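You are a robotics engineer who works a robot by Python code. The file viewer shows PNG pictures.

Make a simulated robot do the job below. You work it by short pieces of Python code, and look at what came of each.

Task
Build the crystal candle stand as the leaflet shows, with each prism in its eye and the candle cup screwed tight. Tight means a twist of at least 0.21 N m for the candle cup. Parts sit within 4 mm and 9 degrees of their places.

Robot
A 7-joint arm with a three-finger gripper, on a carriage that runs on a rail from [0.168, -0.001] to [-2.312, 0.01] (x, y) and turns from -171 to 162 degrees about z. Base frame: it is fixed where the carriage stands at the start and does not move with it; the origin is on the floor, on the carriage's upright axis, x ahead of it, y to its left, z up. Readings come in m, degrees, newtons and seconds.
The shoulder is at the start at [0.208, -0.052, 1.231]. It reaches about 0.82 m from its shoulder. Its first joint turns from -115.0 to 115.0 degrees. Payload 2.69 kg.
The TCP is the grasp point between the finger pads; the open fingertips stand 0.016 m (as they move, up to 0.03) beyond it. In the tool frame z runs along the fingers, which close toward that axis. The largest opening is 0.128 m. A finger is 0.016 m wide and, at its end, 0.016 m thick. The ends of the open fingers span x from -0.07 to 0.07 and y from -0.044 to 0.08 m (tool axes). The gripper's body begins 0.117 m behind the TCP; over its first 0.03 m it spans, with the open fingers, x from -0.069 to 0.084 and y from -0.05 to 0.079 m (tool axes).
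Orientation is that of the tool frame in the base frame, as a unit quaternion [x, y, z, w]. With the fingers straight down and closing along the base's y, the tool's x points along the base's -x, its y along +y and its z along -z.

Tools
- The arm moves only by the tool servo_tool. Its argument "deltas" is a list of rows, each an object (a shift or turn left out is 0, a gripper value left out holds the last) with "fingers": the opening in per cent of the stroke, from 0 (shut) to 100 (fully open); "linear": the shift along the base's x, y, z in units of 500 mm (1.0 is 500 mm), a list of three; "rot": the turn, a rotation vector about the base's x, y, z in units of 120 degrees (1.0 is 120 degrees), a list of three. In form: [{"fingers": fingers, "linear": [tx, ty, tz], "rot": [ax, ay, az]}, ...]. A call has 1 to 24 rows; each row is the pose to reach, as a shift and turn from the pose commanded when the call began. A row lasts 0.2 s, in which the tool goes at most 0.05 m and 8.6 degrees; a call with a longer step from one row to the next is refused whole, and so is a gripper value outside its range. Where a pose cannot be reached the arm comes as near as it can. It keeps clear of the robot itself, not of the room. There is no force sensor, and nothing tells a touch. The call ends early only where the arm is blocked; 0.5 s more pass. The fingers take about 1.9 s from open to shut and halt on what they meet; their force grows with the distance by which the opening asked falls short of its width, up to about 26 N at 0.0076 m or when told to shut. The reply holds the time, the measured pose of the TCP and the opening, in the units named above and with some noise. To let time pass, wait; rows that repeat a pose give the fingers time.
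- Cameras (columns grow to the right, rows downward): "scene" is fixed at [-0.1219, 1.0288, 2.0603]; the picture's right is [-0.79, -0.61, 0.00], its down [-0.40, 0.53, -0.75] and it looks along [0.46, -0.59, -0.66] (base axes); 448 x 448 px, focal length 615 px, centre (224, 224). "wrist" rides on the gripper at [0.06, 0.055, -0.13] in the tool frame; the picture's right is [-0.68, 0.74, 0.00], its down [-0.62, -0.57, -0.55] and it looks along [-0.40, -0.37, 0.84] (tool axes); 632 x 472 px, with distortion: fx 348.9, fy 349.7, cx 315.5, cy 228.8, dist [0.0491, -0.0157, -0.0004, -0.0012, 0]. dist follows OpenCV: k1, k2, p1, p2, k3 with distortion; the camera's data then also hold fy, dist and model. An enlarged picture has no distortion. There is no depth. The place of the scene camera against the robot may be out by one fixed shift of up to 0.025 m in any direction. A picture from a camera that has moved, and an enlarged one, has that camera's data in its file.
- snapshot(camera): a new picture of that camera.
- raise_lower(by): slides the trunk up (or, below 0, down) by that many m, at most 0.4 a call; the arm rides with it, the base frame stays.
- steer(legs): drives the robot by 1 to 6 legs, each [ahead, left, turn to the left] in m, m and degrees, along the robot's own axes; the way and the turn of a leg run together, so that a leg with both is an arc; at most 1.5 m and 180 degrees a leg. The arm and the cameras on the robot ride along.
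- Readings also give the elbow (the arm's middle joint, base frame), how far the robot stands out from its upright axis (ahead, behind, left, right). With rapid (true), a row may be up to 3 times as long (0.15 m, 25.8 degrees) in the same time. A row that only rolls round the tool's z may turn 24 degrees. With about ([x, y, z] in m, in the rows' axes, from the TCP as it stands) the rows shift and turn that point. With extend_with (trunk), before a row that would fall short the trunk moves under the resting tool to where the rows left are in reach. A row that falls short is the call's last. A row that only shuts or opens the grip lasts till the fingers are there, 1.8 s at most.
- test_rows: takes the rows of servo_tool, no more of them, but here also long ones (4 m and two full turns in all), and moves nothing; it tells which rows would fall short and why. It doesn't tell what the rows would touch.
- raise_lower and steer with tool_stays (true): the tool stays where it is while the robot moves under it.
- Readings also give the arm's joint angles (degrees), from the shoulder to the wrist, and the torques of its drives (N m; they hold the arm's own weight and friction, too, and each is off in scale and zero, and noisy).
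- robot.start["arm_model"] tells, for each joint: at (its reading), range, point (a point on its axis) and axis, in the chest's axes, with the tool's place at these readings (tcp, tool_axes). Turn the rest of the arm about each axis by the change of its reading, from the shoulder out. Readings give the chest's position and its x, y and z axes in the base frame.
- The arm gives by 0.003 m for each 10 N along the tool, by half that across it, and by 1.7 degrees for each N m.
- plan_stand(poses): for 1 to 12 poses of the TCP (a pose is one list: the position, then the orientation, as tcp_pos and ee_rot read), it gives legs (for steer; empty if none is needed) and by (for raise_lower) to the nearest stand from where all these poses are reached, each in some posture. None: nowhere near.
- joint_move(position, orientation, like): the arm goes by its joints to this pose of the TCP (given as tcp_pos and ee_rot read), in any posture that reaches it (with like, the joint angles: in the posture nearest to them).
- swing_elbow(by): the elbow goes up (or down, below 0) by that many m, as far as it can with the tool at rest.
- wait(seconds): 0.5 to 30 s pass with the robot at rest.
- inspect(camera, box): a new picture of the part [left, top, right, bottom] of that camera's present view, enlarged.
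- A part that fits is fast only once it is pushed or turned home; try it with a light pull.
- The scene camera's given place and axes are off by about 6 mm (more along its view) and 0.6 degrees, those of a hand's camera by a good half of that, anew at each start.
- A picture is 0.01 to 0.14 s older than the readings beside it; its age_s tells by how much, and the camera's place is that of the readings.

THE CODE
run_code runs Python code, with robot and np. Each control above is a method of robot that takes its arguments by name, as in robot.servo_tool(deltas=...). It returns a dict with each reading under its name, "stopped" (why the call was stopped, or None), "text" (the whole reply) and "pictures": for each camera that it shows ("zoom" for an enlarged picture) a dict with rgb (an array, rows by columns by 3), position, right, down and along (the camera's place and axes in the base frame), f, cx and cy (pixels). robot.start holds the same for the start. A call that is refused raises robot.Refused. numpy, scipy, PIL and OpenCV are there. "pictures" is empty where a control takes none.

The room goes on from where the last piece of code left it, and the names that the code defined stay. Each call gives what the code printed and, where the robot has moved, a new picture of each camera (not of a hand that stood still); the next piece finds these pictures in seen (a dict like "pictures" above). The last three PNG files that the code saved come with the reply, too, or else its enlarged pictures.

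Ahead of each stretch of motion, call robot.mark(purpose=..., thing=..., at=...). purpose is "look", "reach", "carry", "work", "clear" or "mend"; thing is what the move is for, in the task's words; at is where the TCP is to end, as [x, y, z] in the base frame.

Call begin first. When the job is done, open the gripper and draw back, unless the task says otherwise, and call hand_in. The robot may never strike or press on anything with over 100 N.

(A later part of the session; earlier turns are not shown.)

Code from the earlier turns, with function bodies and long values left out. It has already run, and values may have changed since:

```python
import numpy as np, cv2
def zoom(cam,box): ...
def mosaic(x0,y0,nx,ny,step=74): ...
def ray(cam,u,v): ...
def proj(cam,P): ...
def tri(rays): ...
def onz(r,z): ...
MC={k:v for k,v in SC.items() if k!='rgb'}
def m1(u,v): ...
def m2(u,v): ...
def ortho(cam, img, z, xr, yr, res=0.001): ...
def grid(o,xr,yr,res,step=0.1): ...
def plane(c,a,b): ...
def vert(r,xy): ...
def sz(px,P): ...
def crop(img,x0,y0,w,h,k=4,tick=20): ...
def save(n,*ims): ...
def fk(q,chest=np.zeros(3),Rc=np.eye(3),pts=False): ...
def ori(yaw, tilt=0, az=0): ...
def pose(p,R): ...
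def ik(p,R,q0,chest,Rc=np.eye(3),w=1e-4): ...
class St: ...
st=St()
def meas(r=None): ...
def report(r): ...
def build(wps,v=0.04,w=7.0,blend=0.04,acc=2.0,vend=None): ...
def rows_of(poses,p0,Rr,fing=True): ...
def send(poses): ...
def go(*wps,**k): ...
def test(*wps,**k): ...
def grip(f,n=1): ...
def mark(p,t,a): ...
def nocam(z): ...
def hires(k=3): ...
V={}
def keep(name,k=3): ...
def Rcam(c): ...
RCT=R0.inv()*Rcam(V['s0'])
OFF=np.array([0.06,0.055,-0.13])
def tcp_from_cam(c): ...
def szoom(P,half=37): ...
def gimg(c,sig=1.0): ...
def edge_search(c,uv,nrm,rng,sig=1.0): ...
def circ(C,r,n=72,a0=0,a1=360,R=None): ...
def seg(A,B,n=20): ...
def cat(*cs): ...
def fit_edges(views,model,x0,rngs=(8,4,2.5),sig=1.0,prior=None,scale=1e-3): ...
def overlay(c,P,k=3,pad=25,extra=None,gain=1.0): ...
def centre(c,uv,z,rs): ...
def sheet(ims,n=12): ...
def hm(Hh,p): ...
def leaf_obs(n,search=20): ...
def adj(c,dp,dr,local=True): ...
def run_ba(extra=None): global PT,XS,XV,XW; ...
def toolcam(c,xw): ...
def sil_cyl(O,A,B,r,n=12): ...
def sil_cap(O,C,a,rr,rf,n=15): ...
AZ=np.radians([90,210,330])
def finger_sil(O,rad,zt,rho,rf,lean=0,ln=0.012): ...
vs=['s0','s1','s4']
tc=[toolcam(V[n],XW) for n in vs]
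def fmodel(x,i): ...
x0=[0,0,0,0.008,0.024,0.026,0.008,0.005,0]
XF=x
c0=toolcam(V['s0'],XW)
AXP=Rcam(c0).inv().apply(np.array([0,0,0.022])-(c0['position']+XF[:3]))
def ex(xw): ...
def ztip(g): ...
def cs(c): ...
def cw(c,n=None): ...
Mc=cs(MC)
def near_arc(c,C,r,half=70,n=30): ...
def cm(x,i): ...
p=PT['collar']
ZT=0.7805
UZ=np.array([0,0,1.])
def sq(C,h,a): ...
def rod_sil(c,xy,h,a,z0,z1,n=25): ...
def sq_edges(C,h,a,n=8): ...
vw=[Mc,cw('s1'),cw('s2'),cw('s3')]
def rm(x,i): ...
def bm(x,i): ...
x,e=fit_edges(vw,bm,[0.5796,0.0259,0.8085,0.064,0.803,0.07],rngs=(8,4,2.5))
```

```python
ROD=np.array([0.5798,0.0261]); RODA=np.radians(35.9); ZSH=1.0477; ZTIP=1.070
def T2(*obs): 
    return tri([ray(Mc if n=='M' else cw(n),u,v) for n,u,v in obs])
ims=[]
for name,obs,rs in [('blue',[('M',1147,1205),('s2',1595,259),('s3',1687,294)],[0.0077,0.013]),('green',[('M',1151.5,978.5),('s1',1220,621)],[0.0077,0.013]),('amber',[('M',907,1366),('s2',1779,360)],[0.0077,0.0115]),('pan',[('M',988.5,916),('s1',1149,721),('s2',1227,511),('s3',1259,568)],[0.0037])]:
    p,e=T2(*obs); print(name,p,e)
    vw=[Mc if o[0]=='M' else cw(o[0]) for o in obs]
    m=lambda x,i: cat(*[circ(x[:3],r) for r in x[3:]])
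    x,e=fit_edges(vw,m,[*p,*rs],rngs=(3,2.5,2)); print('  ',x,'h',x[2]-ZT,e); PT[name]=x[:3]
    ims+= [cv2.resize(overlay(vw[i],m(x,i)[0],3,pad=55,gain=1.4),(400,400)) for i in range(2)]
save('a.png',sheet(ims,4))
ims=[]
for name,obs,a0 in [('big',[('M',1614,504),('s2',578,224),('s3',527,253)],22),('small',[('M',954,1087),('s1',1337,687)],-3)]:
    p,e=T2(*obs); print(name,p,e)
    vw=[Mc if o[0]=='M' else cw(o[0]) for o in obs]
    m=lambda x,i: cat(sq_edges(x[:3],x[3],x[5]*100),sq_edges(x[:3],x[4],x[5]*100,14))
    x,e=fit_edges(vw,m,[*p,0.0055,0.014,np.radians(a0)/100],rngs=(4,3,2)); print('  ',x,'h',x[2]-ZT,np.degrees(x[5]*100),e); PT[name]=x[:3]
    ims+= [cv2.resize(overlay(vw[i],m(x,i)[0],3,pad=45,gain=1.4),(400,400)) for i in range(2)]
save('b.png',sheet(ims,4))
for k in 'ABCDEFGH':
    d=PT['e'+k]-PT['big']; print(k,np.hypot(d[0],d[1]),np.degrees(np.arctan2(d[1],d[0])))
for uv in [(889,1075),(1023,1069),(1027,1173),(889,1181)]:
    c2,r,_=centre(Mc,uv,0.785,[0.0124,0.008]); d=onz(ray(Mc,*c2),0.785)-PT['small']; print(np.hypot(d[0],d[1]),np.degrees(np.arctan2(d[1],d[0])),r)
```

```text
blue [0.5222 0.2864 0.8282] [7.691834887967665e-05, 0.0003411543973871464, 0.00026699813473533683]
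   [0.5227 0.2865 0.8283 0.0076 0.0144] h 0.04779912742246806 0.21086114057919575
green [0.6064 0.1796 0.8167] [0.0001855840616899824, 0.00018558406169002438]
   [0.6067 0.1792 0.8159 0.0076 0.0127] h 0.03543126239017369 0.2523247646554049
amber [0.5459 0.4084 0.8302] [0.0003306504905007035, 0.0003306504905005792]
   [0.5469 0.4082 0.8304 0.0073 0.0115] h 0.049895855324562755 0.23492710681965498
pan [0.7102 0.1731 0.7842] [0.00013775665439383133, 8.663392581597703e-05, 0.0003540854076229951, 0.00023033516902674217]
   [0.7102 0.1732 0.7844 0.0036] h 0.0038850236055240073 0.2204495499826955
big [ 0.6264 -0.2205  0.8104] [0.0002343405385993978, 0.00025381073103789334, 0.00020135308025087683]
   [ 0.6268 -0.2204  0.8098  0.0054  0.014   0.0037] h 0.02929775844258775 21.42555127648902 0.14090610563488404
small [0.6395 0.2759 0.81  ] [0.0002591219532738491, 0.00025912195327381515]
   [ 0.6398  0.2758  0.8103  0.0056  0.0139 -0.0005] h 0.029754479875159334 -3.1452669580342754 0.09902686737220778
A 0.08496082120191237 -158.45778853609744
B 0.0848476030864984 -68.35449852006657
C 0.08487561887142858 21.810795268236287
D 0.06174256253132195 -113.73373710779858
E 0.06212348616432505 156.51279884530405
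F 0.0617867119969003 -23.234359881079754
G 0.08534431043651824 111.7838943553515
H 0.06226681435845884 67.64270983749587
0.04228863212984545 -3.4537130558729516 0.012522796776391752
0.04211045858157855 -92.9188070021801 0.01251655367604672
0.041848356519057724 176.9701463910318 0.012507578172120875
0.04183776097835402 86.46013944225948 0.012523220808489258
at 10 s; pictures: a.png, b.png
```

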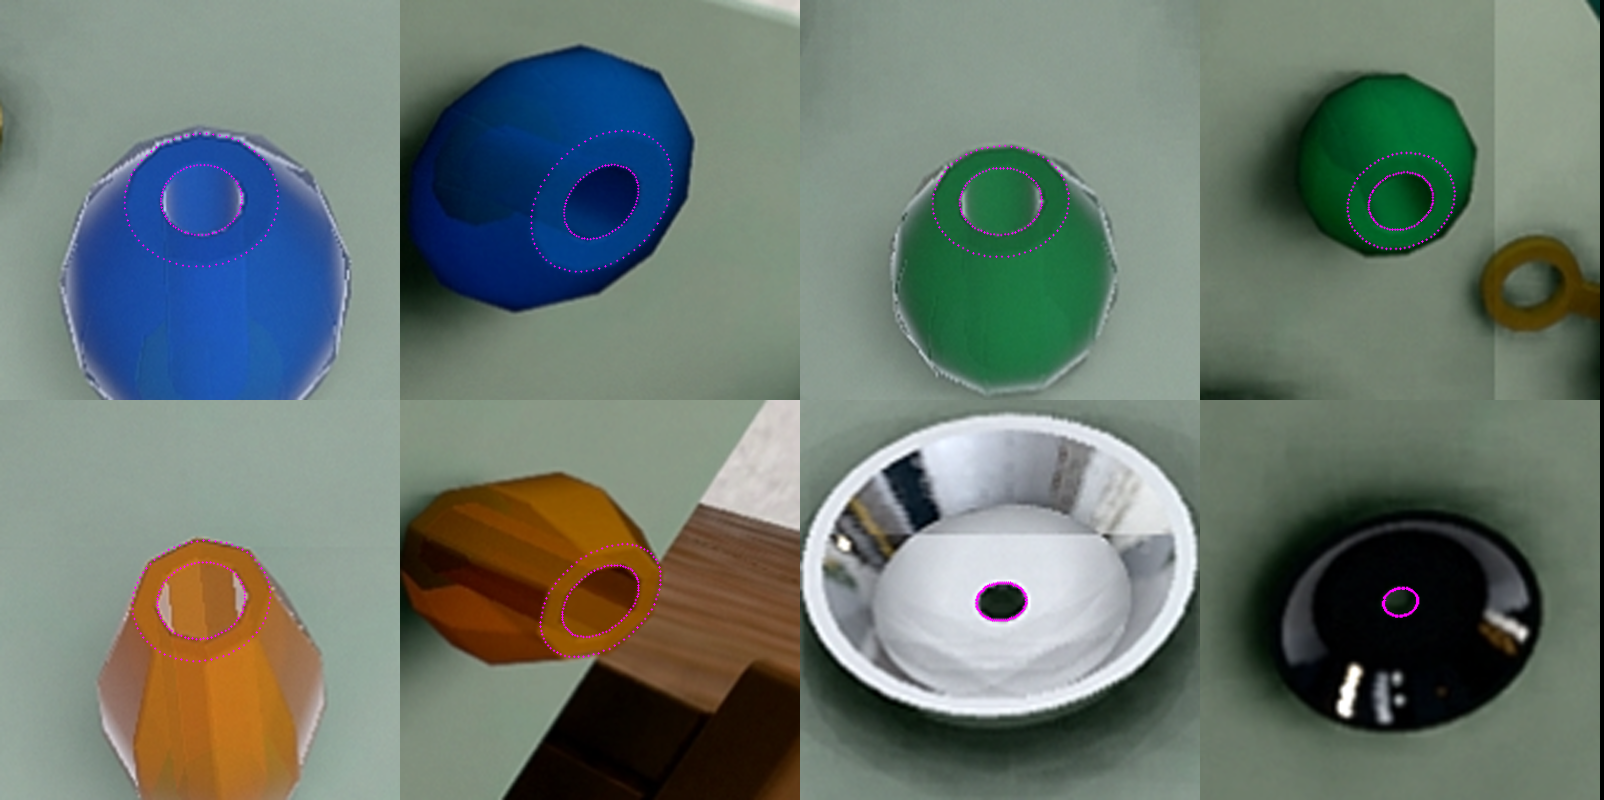

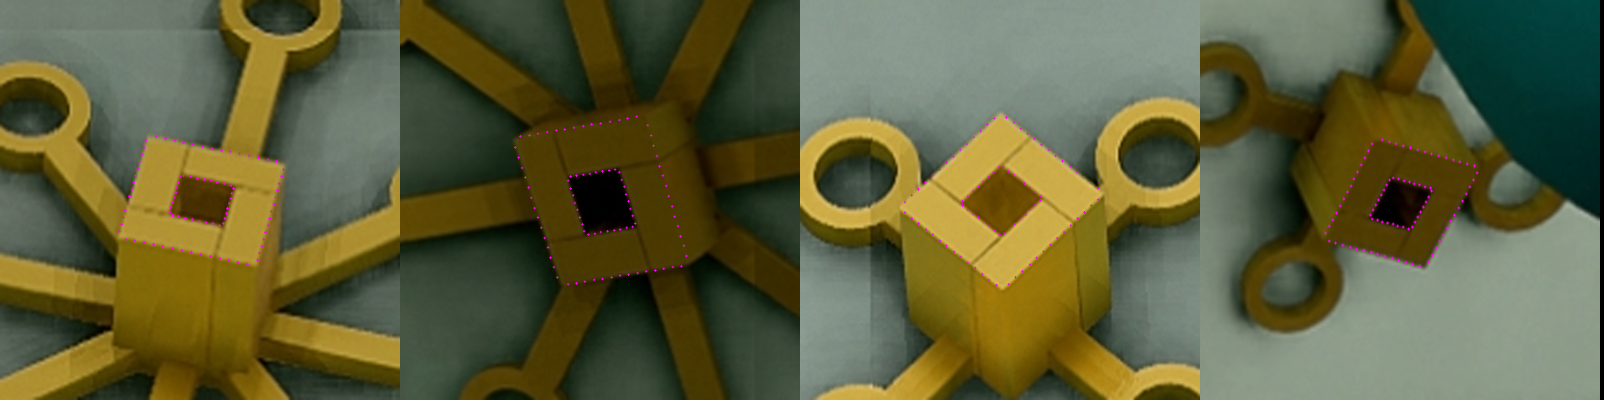

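```python
st.bias=np.array([-0.0016,0.003,0.002])
def rebias(b):
    """shift my bookkeeping so that st.p is the estimated true TCP"""
    st.p=st.p+np.array(b)
rebias(st.bias)
def wsnap():
    c=robot.snapshot(camera='wrist')['pictures']['wrist']; return c
def est():
    c=wsnap(); p1,R1=tcp_from_cam(c); p2,R2=meas(); return (p1+p2)/2,R1
def wzoom(P,half,c=None):
    """wrist enlargement round a point given in the base frame"""
    c=adj(nocam(c or wsnap()),XW[:3],XW[3:]); u,v=proj(c,P)[0]; hv=int(half*472/632)
    u=int(np.clip(round(u),half,632-half)); v=int(np.clip(round(v),hv,472-hv))
    z=zoom('wrist',[u-half,v-hv,u+half,v+hv]); z=dict(z); gimg(z); return adj(z,XW[:3],XW[3:])
def sczoom(P,half=37):
    z=dict(szoom(np.array(P)-XS[:3]*0,half)); gimg(z); return cs(z)
pc=np.array([0.7409,0.3938,ZT+0.0012+ztip(0.056)])
mark('reach','brass collar',pc)
go((pc+[0,0,0.03],None,57),(pc,None,55),v=0.03,blend=0.02)
print(est()[0])
a=wzoom(pc-[0,0,0.02],130); b=sczoom(pc-[0,0,0.015],30)
save('a.png',a['rgb'],b['rgb'])
```

```text
t 11.7 tcp [0.7417 0.3918 0.8096] err mm [ 0.8 -2.  -1.9] rot err [-0.21  0.14  0.  ] grip 0.0706 stopped None
   q [-36.1, -0.9, 76.1, 52.3, -16.4, 60.6, -38.7] tau [-0.14, 0.3, -17.28, -4.63, 0.05, -0.03, -0.02] chest [0.1665, -0.0009, 1.1707]
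[0.7412 0.3918 0.8086]
at 12 s; pictures: scene, wrist, a.png
```

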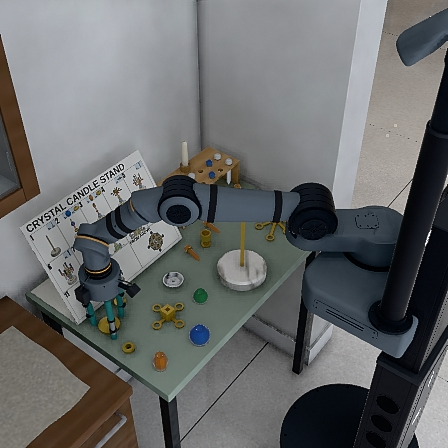

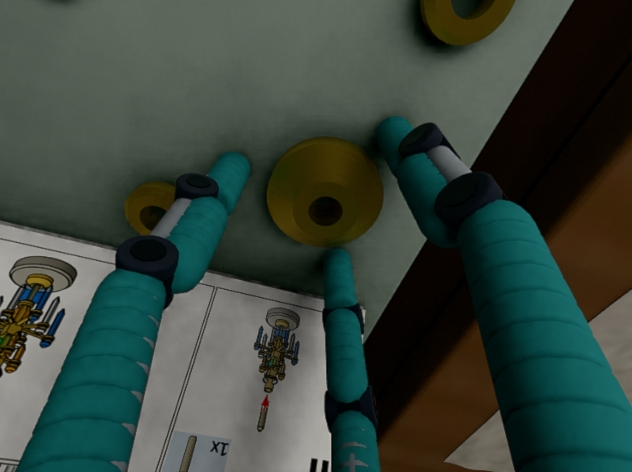

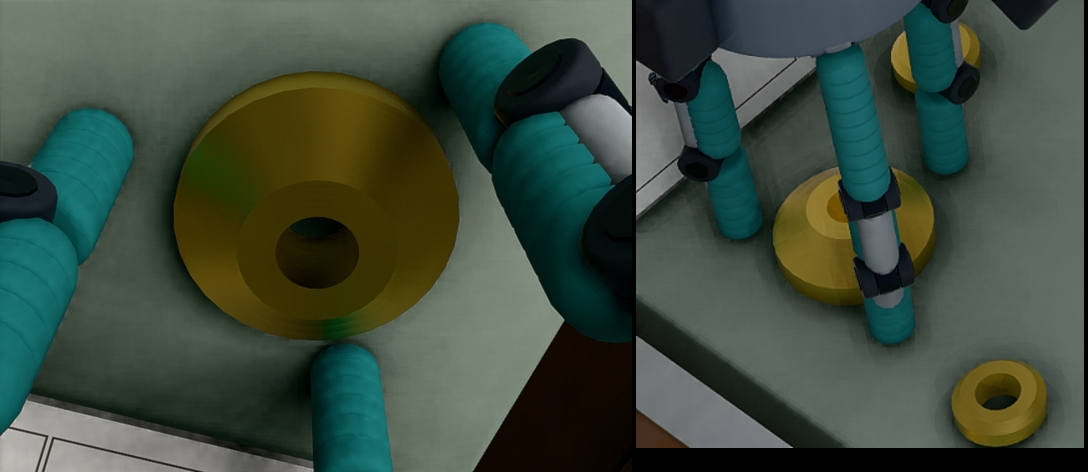

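```python
def astool(z):
    """same picture, camera given in the tool frame (calibrated)"""
    return toolcam(z,XW)
def far_arc(c,C,r,half=70,n=30):
    a=np.degrees(np.arctan2(*(c['position']-C)[1::-1]))+180; return circ(C,r,n,a-half,a+half)
def collar_tool(z,x0):
    c=astool(z)
    m=lambda x,i: cat(circ(x[:3]-UZ*0.020,0.0077),circ(x[:3]-UZ*0.020,0.015),far_arc(c,x[:3]-UZ*0.009,0.0279,60),near_arc(c,x[:3],0.0279,60))
    x,e=fit_edges([c],m,x0,rngs=(16,8,4,2.5)); return x,e,overlay(c,m(x,0)[0],2,gain=1.6)
x,e,im=collar_tool(a,[0,0,0.029]); print(x*1000,e, 'tcp true',np.array([0.7409,0.3938,ZT])-st.R.apply(x)); save('a.png',im)
def finger_tool(z,g):
    c=astool(z)
    m=lambda x,i: finger_sil(c['position'],x[0],x[1],0.008,0.0033,-0.024,0.008)
    x,e=fit_edges([c],m,[g/2+0.0086,ztip(g)],rngs=(10,5,2.5)); return x,e
print(finger_tool(a,0.0706),0.0706/2+0.0086,ztip(0.0706))
```

```text
[-1.1361  1.5415 27.4061] 0.11162718337074687 tcp true [0.7417 0.392  0.8079]
(array([0.0439, 0.0289]), 0.23176975881111672) 0.043899999999999995 0.028936584449753746
at 12 s; pictures: a.png
```

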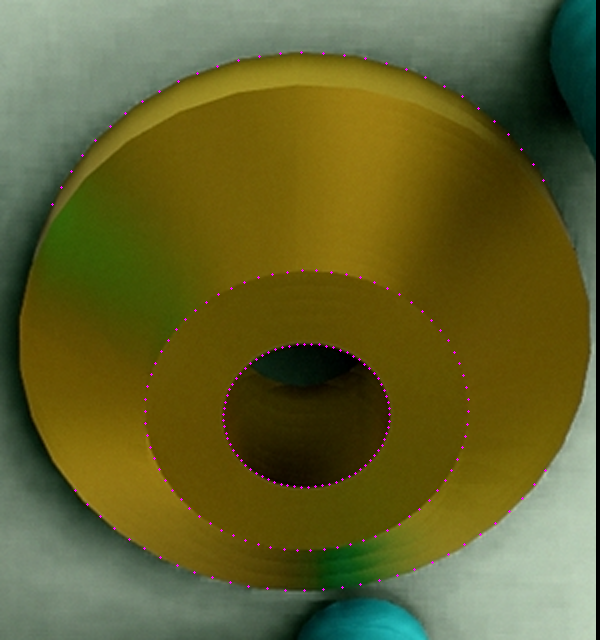

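```python
st.p=np.array([0.7417,0.392,0.8085])
def close_to(p,f,R=None,n=2):
    poses=[(np.array(p,float),R or st.R,st.f)]+[(np.array(p,float),R or st.R,float(f))]*n
    return send(poses)
close_to([0.7409,0.3938,0.8108],35)
print(est()[0])
a=wzoom(pc-[0,0,0.02],110)
x,e,im=collar_tool(a,[0,0,0.029]); print(x*1000,e); print(finger_tool(a,st.last['grip_width']))
save('a.png',a['rgb'],im)
```

```text
t 13.0 tcp [0.74   0.3942 0.8112] err mm [-0.9  0.4  0.4] rot err [-0.37  0.18  0.  ] grip 0.055 stopped None
   q [-36.2, -1.0, 76.1, 51.7, -16.7, 61.4, -38.7] tau [0.01, 0.43, -16.87, -4.79, -0.06, 0.13, 0.0] chest [0.1665, -0.0009, 1.1707]
[0.7406 0.3947 0.8108]
[ 0.9416  0.5834 29.8238] 0.14668522673770604
(array([0.0357, 0.03  ]), 0.2860244712976985)
at 13 s; pictures: scene, wrist, a.png
```

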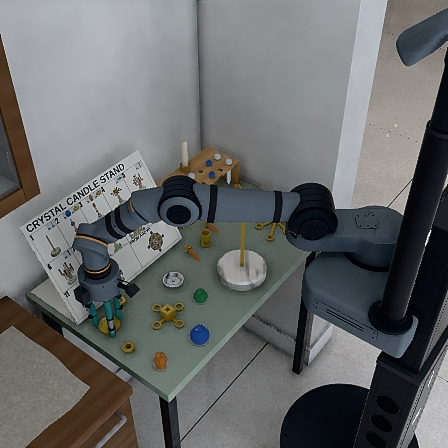

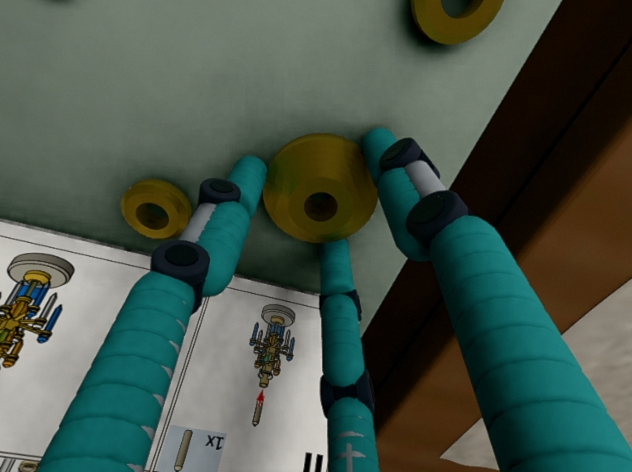

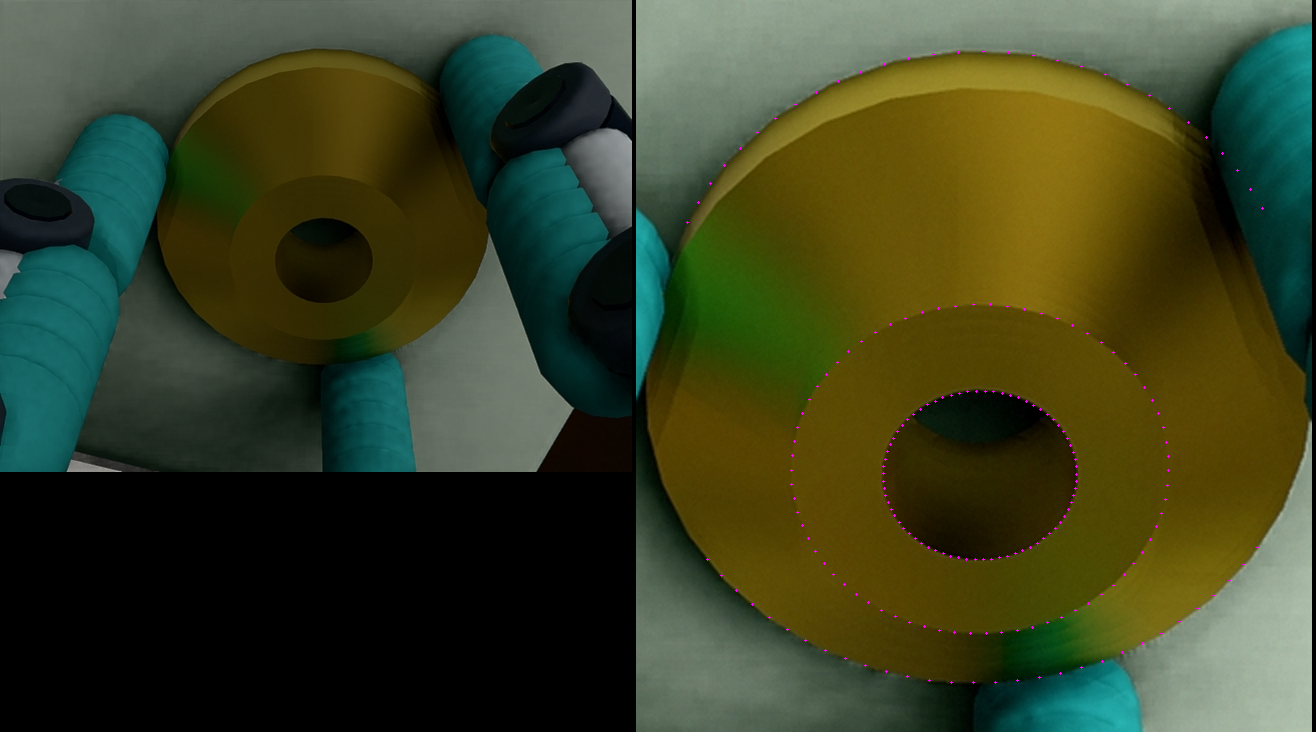

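```python
ph=np.array([*ROD,ZTIP+0.008+0.030])
wp=[([0.738,0.388,0.90],ori(60)),([0.635,0.15,1.13],ori(73)),([ROD[0]+0.003,ROD[1]+0.008,1.135],ori(78)),(ph,ori(78))]
test(*wp)
mark('carry','brass collar',[*ROD,0.965])
go(*wp,blend=0.06,acc=2.5)
print(est()[0])
a=wzoom(ph-[0,0,0.04],130); b=sczoom(ph-[0,0,0.05],37)
save('a.png',a['rgb'],b['rgb'])
```

```text
every row is in reach
t 17.0 tcp [0.5797 0.0272 1.1103] err mm [-0.1  1.1  2.3] rot err [-0.14  0.18 -0.18] grip 0.055 stopped None
   q [-6.8, 4.8, -12.0, 127.5, -21.6, 76.2, -96.8] tau [0.39, 0.21, -4.47, -6.13, 0.03, 0.12, -0.07] chest [0.1646, -0.0013, 1.1711]
[0.5798 0.0277 1.11  ]
at 17 s; pictures: scene, wrist, a.png
```

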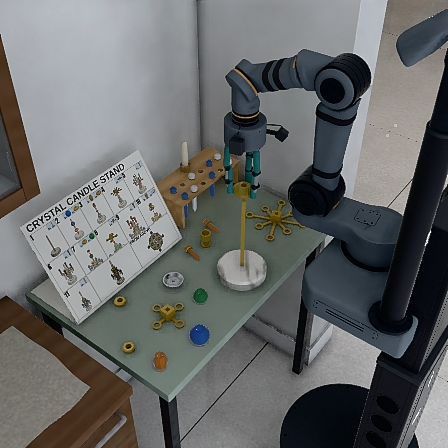

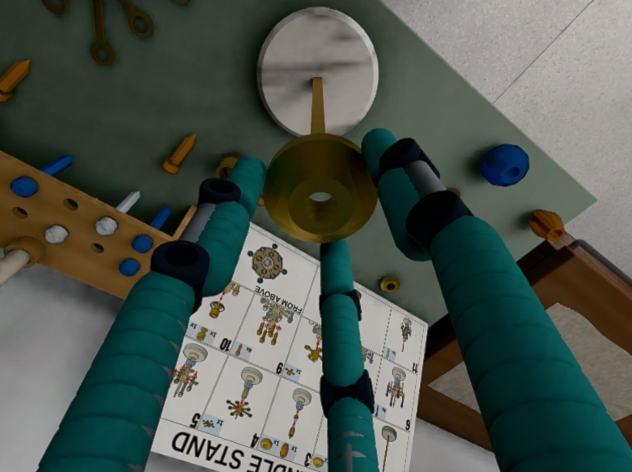

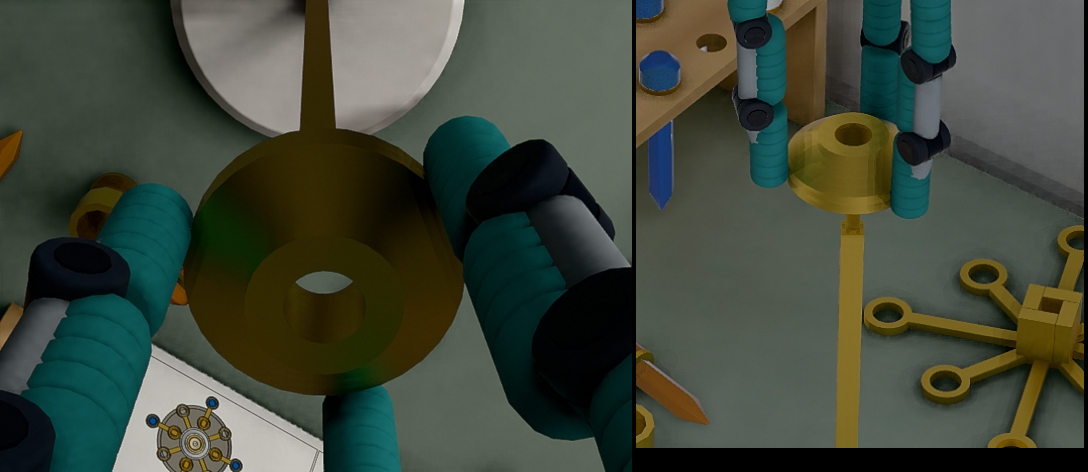

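```python
def rod_plane(c,z0,z1,slope_sd=0.002,rngs=(10,5,2.5),xy=None):
    xy=ROD if xy is None else xy
    d=xy-c['position'][:2]; d/=np.linalg.norm(d); u=np.array([-d[1],d[0],0])
    def m(x,i):
        P,T_=rod_sil(c,xy,0.0048+x[2],RODA,z0,z1,40); return P+np.outer(x[0]+x[1]*10*(P[:,2]-ZSH),u),T_
    x,e=fit_edges([c],m,[0,0,0],rngs=rngs,prior=lambda x:np.r_[x[1]*10/slope_sd*0.5,x[2]/0.0005])
    A=np.r_[xy,ZSH]+u*x[0]; B=np.r_[xy,ZSH-0.1]+u*(x[0]-x[1]); n=np.cross(A-c['position'],B-c['position']); n/=np.linalg.norm(n); n*=np.sign(n@u)
    return n,n@A,x,e,m(x,0)[0]
def align(ztop,rs,zlow_w=0.83,zhi_w=1.0,zlow_s=0.96,model=None,half=130,guess=None,show=True,rngs=(12,6,3,2),zhi_s=1.04):
    p=est()[0]; P0=np.array([p[0],p[1],ztop]) if guess is None else np.array(guess)
    a=wzoom([*ROD,min(ztop-0.06,1.03)],half); b=sczoom([*ROD,ztop-0.055],37)
    rows=[];rhs=[];ims=[];cen=[]
    for c,z0,z1 in ((a,zlow_w,zhi_w),(b,zlow_s,zhi_s)):
        n,d,xr,er,Pr=rod_plane(c,z0,z1)
        m=(lambda x,i: cat(*[circ([x[0],x[1],ztop-dz],r*x[2]/1e-2) for r,dz in rs])) if model is None else (lambda x,i: model(c,x))
        x,e=fit_edges([c],m,[P0[0],P0[1],1e-2]+([0] if model else []),rngs=rngs,prior=lambda x:np.r_[(x[2]-1e-2)/1e-4])
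        C=np.array([x[0],x[1],ztop]); off=n@C-d; rows.append(n[:2]); rhs.append(off); cen.append(ray(c,*proj(c,C)[0]))
        print('  rod',np.round(xr*1000,2),round(er,2),'part',x,round(e,2),'off mm',round(off*1000,2),'n',n)
        ims.append(overlay(c,np.vstack([Pr,m(x,0)[0]]),2,gain=1.4))
    e=np.linalg.solve(rows,rhs); print('part - rod (mm)',e*1000,' part tri',tri(cen))
    if show: save('a.png',*ims)
    return e
e=align(1.110-0.0105,[(0.0077,0),(0.015,0)])
```

```text
rod [0.35 0.   0.08] 0.04 part [0.5794 0.0275 0.01  ] 0.25 off mm 1.04 n [-0.5875  0.8092 -0.    ]
  rod [-0.67 -0.11  0.09] 0.09 part [0.5784 0.0281 0.01  ] 0.05 off mm 0.71 n [0.8194 0.5733 0.0011]
part - rod (mm) [-0.0173  1.2717]  part tri (array([0.5792, 0.0275, 1.0991]), [0.0003611147108082178, 0.00036111471080820743])
at 17 s; pictures: a.png
```

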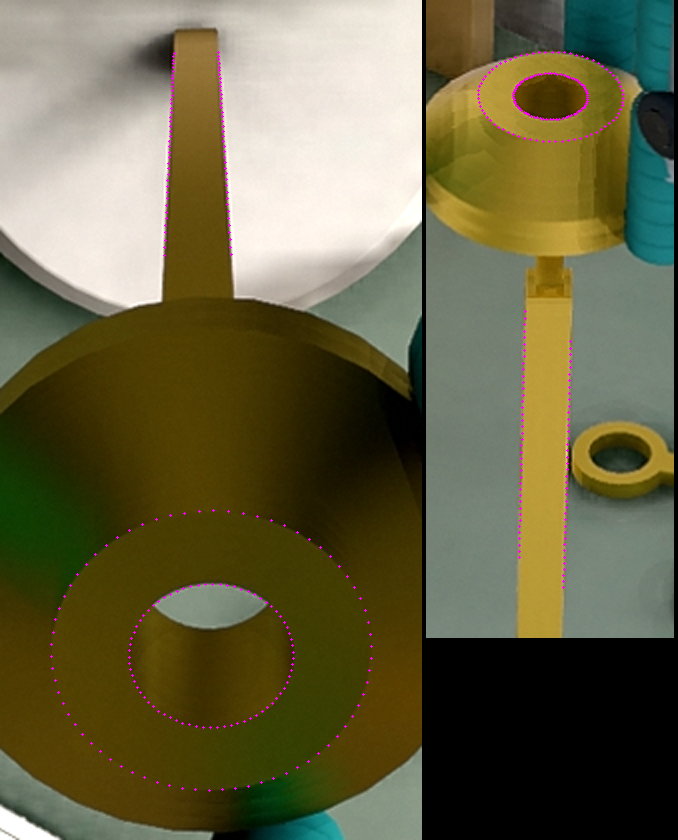

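```python
go((st.p+np.r_[-e,-0.012],),(st.p+np.r_[-e,-0.028],),v=0.015,acc=1.5)
print(est()[0])
e=align(1.0991-0.028,[(0.0077,0),(0.015,0)],zhi_w=0.97,zhi_s=1.02)
```

```text
t 18.1 tcp [0.58   0.024  1.0809] err mm [ 0.2 -0.8  0.9] rot err [-0.07  0.09 -0.09] grip 0.055 stopped None
   q [-6.6, 5.6, -9.9, 133.4, -18.4, 66.5, -94.4] tau [0.39, 0.37, -4.71, -5.49, -0.01, 0.04, -0.02] chest [0.1647, -0.001, 1.1711]
[0.5794 0.0245 1.0799]
  rod [0.65 0.06 0.12] 0.05 part [0.5772 0.0233 0.0099] 0.12 off mm -1.24 n [-0.6116  0.7912 -0.0006]
  rod [-0.7  -0.17  0.08] 0.09 part [0.5773 0.0252 0.01  ] 0.04 off mm -1.78 n [0.8197 0.5728 0.0017]
part - rod (mm) [-0.7016 -2.1067]  part tri (array([0.578 , 0.0239, 1.0697]), [0.0002297745799717183, 0.0002297745799715522])
at 18 s; pictures: scene, wrist, a.png
```

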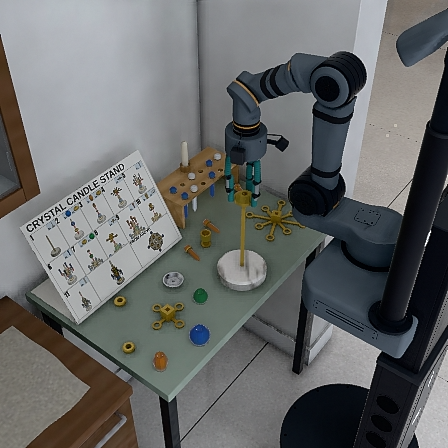

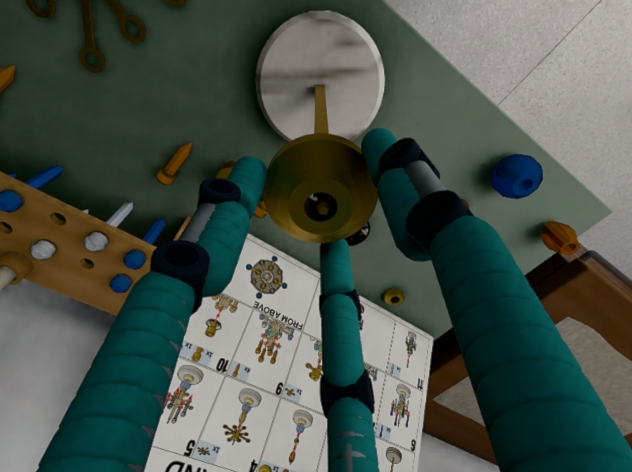

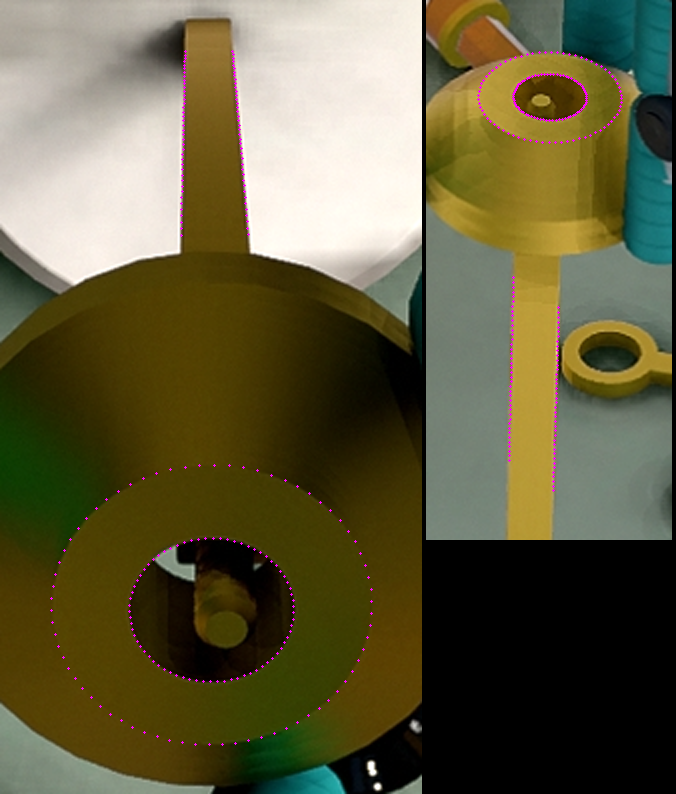

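```python
def nudge(d,dR=None,n=2):
    p=st.p+np.array(d,float); R=st.R if dR is None else dR*st.R
    return send([(p,R,st.f)]*n)
nudge(np.r_[-e,0])
print(est()[0])
e=align(1.0697,[(0.0077,0),(0.015,0)],zhi_w=0.97,zhi_s=1.02)
```

```text
t 18.7 tcp [0.5796 0.0274 1.0822] err mm [-0.9  0.5  2.2] rot err [-0.07  0.09 -0.18] grip 0.055 stopped None
   q [-7.0, 5.5, -9.8, 133.1, -18.5, 66.7, -93.9] tau [0.0, 0.32, -4.48, -5.62, 0.04, 0.01, -0.07] chest [0.1648, -0.0008, 1.1711]
[0.5798 0.0276 1.0807]
  rod [0.35 0.02 0.07] 0.04 part [0.5792 0.0268 0.01  ] 0.15 off mm 0.54 n [-0.5921  0.8059 -0.0002]
  rod [-0.72 -0.21  0.09] 0.1 part [0.5789 0.0261 0.01  ] 0.06 off mm 0.05 n [0.8199 0.5725 0.0021]
part - rod (mm) [-0.264   0.4717]  part tri (array([0.5788, 0.0265, 1.0702]), [0.0001664791003621684, 0.00016647910036208806])
at 19 s; pictures: scene, wrist, a.png
```

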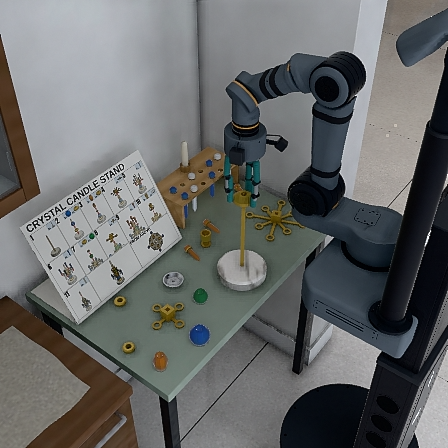

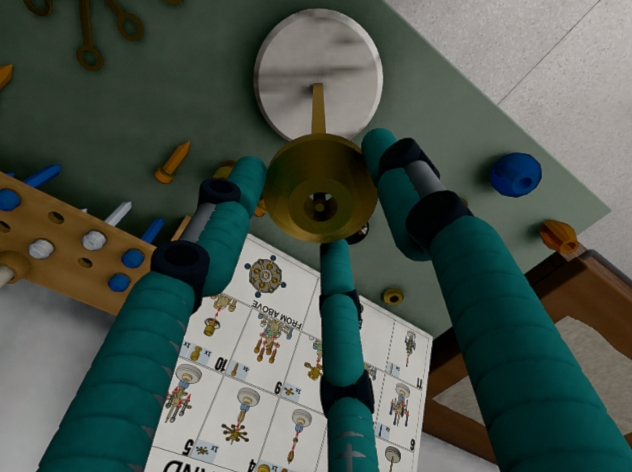

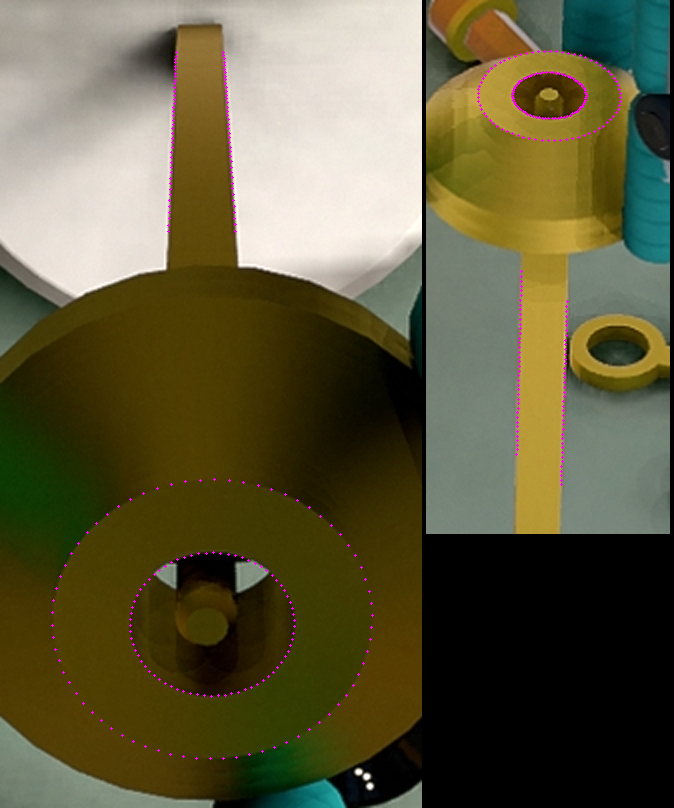

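```python
go((st.p+np.r_[-e*0.8,-0.002],),(st.p+np.r_[-e*0.8,-0.012],),v=0.005,acc=1)
print(est()[0])
e=align(1.0702-0.012,[(0.0077,0),(0.015,0)],zhi_w=0.95,zhi_s=1.01,zlow_s=0.95)
x,_,im=collar_tool(wzoom(st.p-[0,0,0.02],110),[0.0009,0.0006,0.0298]); print(x*1000)
```

```text
t 19.8 tcp [0.5799 0.026  1.0681] err mm [-0.8 -0.6  0.1] rot err [-0.07  0.09 -0.18] grip 0.055 stopped None
   q [-7.1, 5.8, -8.7, 135.5, -17.0, 62.4, -92.9] tau [0.49, 0.45, -4.78, -5.16, 0.04, 0.04, -0.01] chest [0.1646, -0.0011, 1.1711]
[0.58   0.0261 1.0683]
  rod [-0.77  0.06  0.09] 0.05 part [0.5796 0.0255 0.01  ] 0.09 off mm 0.42 n [-0.5942  0.8043 -0.0006]
  rod [-0.71 -0.21  0.09] 0.09 part [0.5778 0.0265 0.01  ] 0.08 off mm -0.67 n [0.8199 0.5725 0.0021]
part - rod (mm) [-0.777 -0.053]  part tri (array([0.5792, 0.0255, 1.0575]), [0.0006727057739794846, 0.0006727057739793405])
[ 0.8667  0.4546 29.9918]
at 20 s; pictures: scene, wrist, a.png
```

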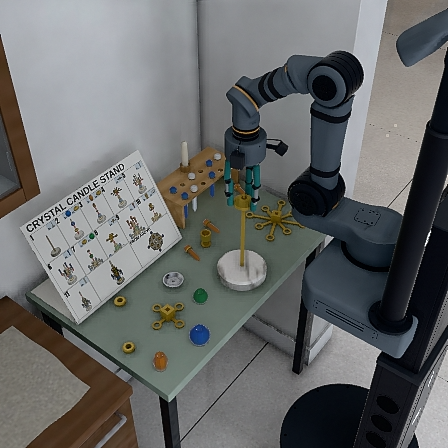

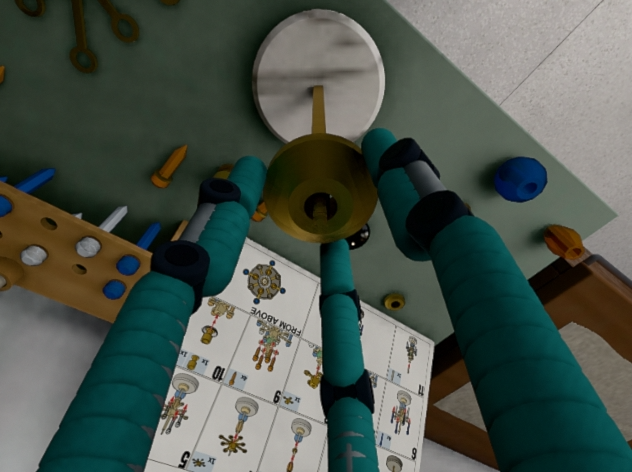

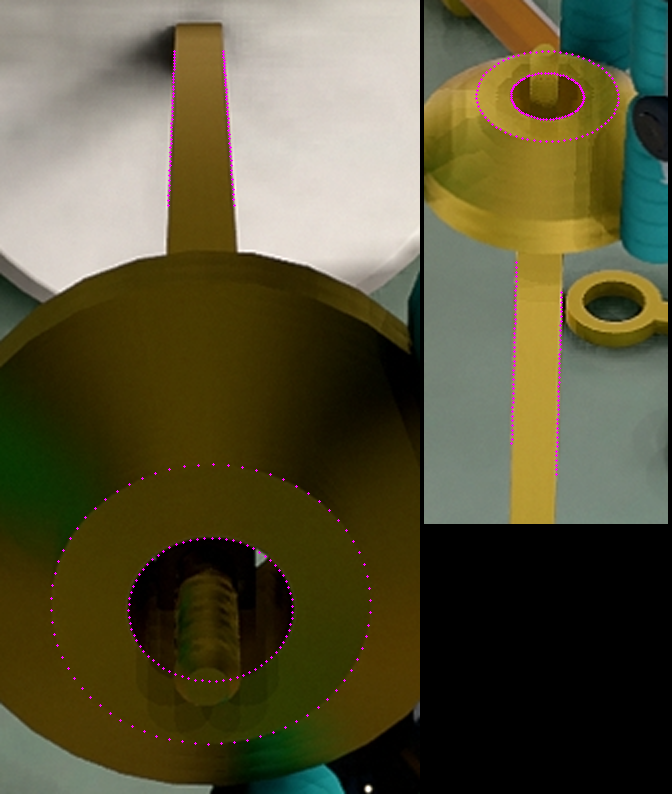

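```python
pl=st.p+np.r_[-e,0]; pl[2]=0.963
test((pl,))
go((st.p+np.r_[-e,-0.01],),(pl,),v=0.016,acc=1.5)
print(est()[0])
b=sczoom([*ROD,0.92],37); b2=sczoom([*ROD,1.05],37); save('a.png',b['rgb'],b2['rgb'])
print(rod_plane(b,0.84,0.9)[2]*1000)
```

```text
every row is in reach
t 22.1 tcp [0.5801 0.0277 0.9654] err mm [-1.4  1.1  2.4] rot err [-0.16  0.02 -0.02] grip 0.055 stopped None
   q [-20.1, 28.2, 10.8, 146.4, -7.2, 26.5, -91.7] tau [-0.46, 0.62, -6.74, -3.44, -0.03, -0.23, 0.01] chest [0.1646, -0.0009, 1.1716]
[0.5806 0.0276 0.965 ]
[-0.6442 -0.1497  0.0749]
at 22 s; pictures: scene, wrist, a.png
```

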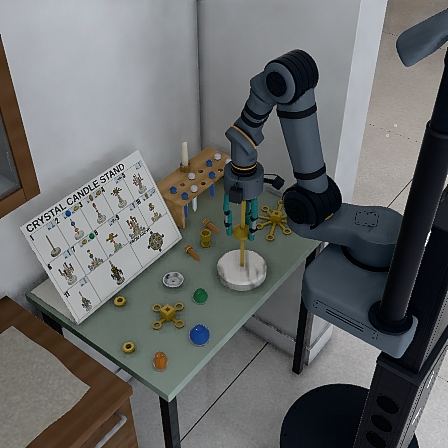

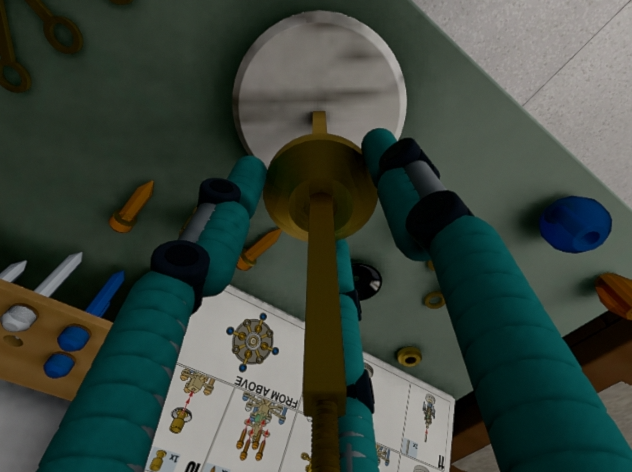

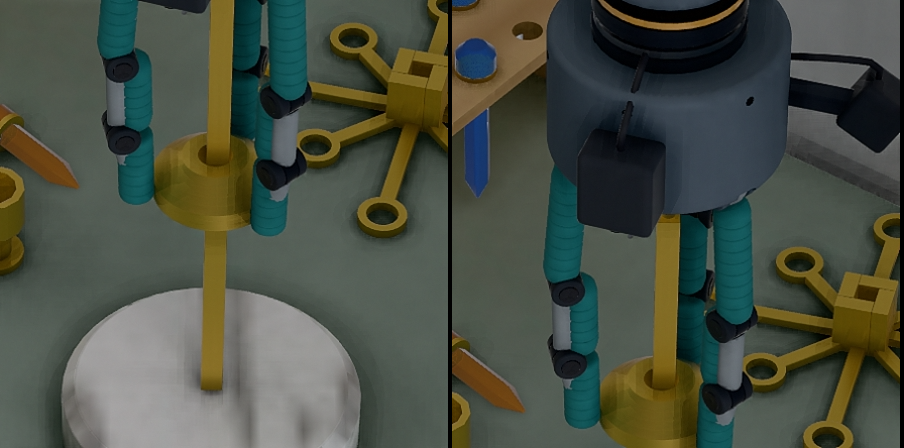

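```python
mark('clear','brass collar',[*ROD,1.125])
grip(56)
pb=np.array([0.5227,0.2865,ZT+0.016+0.030])
st.p=st.p+[-0.001,0.0003,0.0005]
mark('reach','blue ball',pb)
wp=[([*ROD,1.135],),([0.555,0.15,1.125],),([pb[0],pb[1]-0.005,0.92],),(pb,)]
go(*wp,blend=0.05,acc=2.5)
print(est()[0])
a=wzoom(pb-[0,0,0.02],120); b=sczoom([*ROD,0.83],37); b2=sczoom(pb-[0,0,0.02],37)
save('a.png',a['rgb'],b['rgb'],b2['rgb'])
print(rod_plane(b,0.85,0.92)[2]*1000)
```

```text
t 22.8 tcp [0.5803 0.0277 0.9655] err mm [-1.2  1.1  2.5] rot err [-0.16  0.02 -0.02] grip 0.0717 stopped None
   q [-20.1, 28.1, 10.8, 146.4, -7.2, 26.4, -91.6] tau [0.1, 0.44, -6.6, -3.11, 0.01, 0.05, -0.06] chest [0.1646, -0.001, 1.1716]
t 27.1 tcp [0.5253 0.2863 0.8274] err mm [ 2.6 -0.2  0.9] rot err [-0.07  0.09 -0.34] grip 0.0717 stopped None
   q [-58.7, 24.4, 47.2, 133.3, -2.3, -0.3, -40.5] tau [-0.34, 0.53, -11.19, -0.87, 0.0, -0.06, -0.03] chest [0.1646, -0.001, 1.1712]
[0.5245 0.2874 0.8265]
[-0.6868 -0.1902  0.0203]
at 27 s; pictures: scene, wrist, a.png
```

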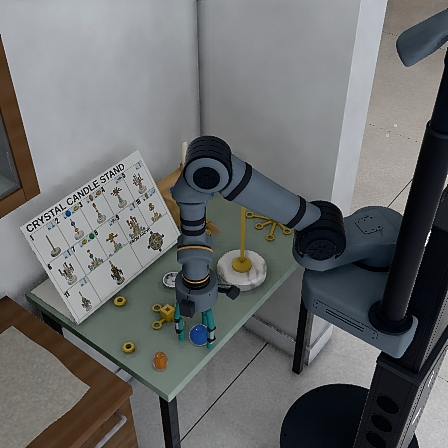

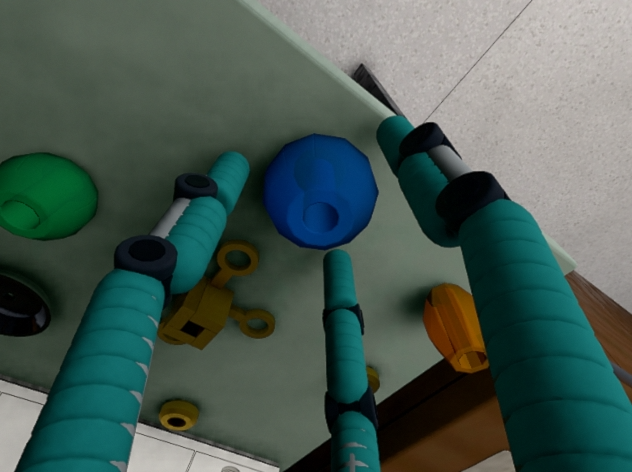

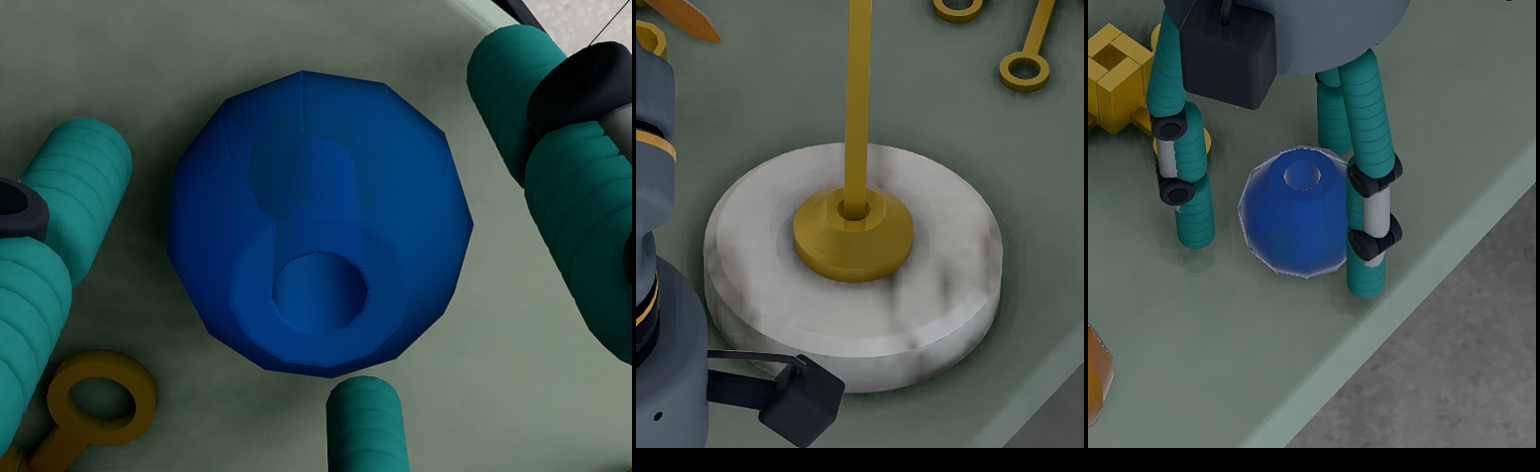

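```python
def top_tool(z,zt,rs,x0=(0,0),fixz=True,rngs=(20,10,5,2.5)):
    c=astool(z)
    m=lambda x,i: cat(*[circ([x[0],x[1],x[2]+dz],r*x[3]/1e-2) for r,dz in rs])
    x,e=fit_edges([c],m,[x0[0],x0[1],zt,1e-2],rngs=rngs,prior=lambda x:np.r_[(x[2]-zt)/(1e-5 if fixz else 3e-3),(x[3]-1e-2)/(2e-4 if fixz else 1e-6)])
    return x,e,overlay(c,m(x,0)[0],2,pad=60,gain=1.6)
def tooloff(p): # expected place of a base-frame point in the tool frame
    pe,Re=est(); return Re.inv().apply(np.array(p)-pe)
g=tooloff(PT['blue']); print(g*1000)
x,e,im=top_tool(a,g[2],[(0.0076,0),(0.0146,0)],g[:2],rngs=(10,5,2.5)); print(x*1000,e)
d=st.R.apply([x[0],x[1],0]); print(d*1000)
close_to(st.p+d,32)
a=wzoom(pb-[0,0,0.02],110)
x2,e,im2=top_tool(a,g[2],[(0.0076,0),(0.0146,0)],(0,0),rngs=(10,5,2.5)); print(x2*1000,e)
save('a.png',im,im2,a['rgb'])
```

```text
[ 1.2725  1.5629 -1.7912]
[ 2.0297  1.2414 -1.7912  9.9792] 0.34466570977900896
[-1.6363 -1.7273  0.    ]
t 28.6 tcp [0.5229 0.2845 0.8267] err mm [ 1.8 -0.3  0.2] rot err [ 0.    0.   -0.09] grip 0.0531 stopped None
   q [-65.7, 35.1, 47.3, 131.8, -4.4, 1.1, -43.0] tau [0.0, 0.3, -11.28, -1.22, -0.04, -0.11, -0.05] chest [0.1645, -0.0011, 1.1712]
[ 0.4276  0.0205 -1.7912  9.9275] 0.3401753121387701
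at 29 s; pictures: scene, wrist, a.png
```

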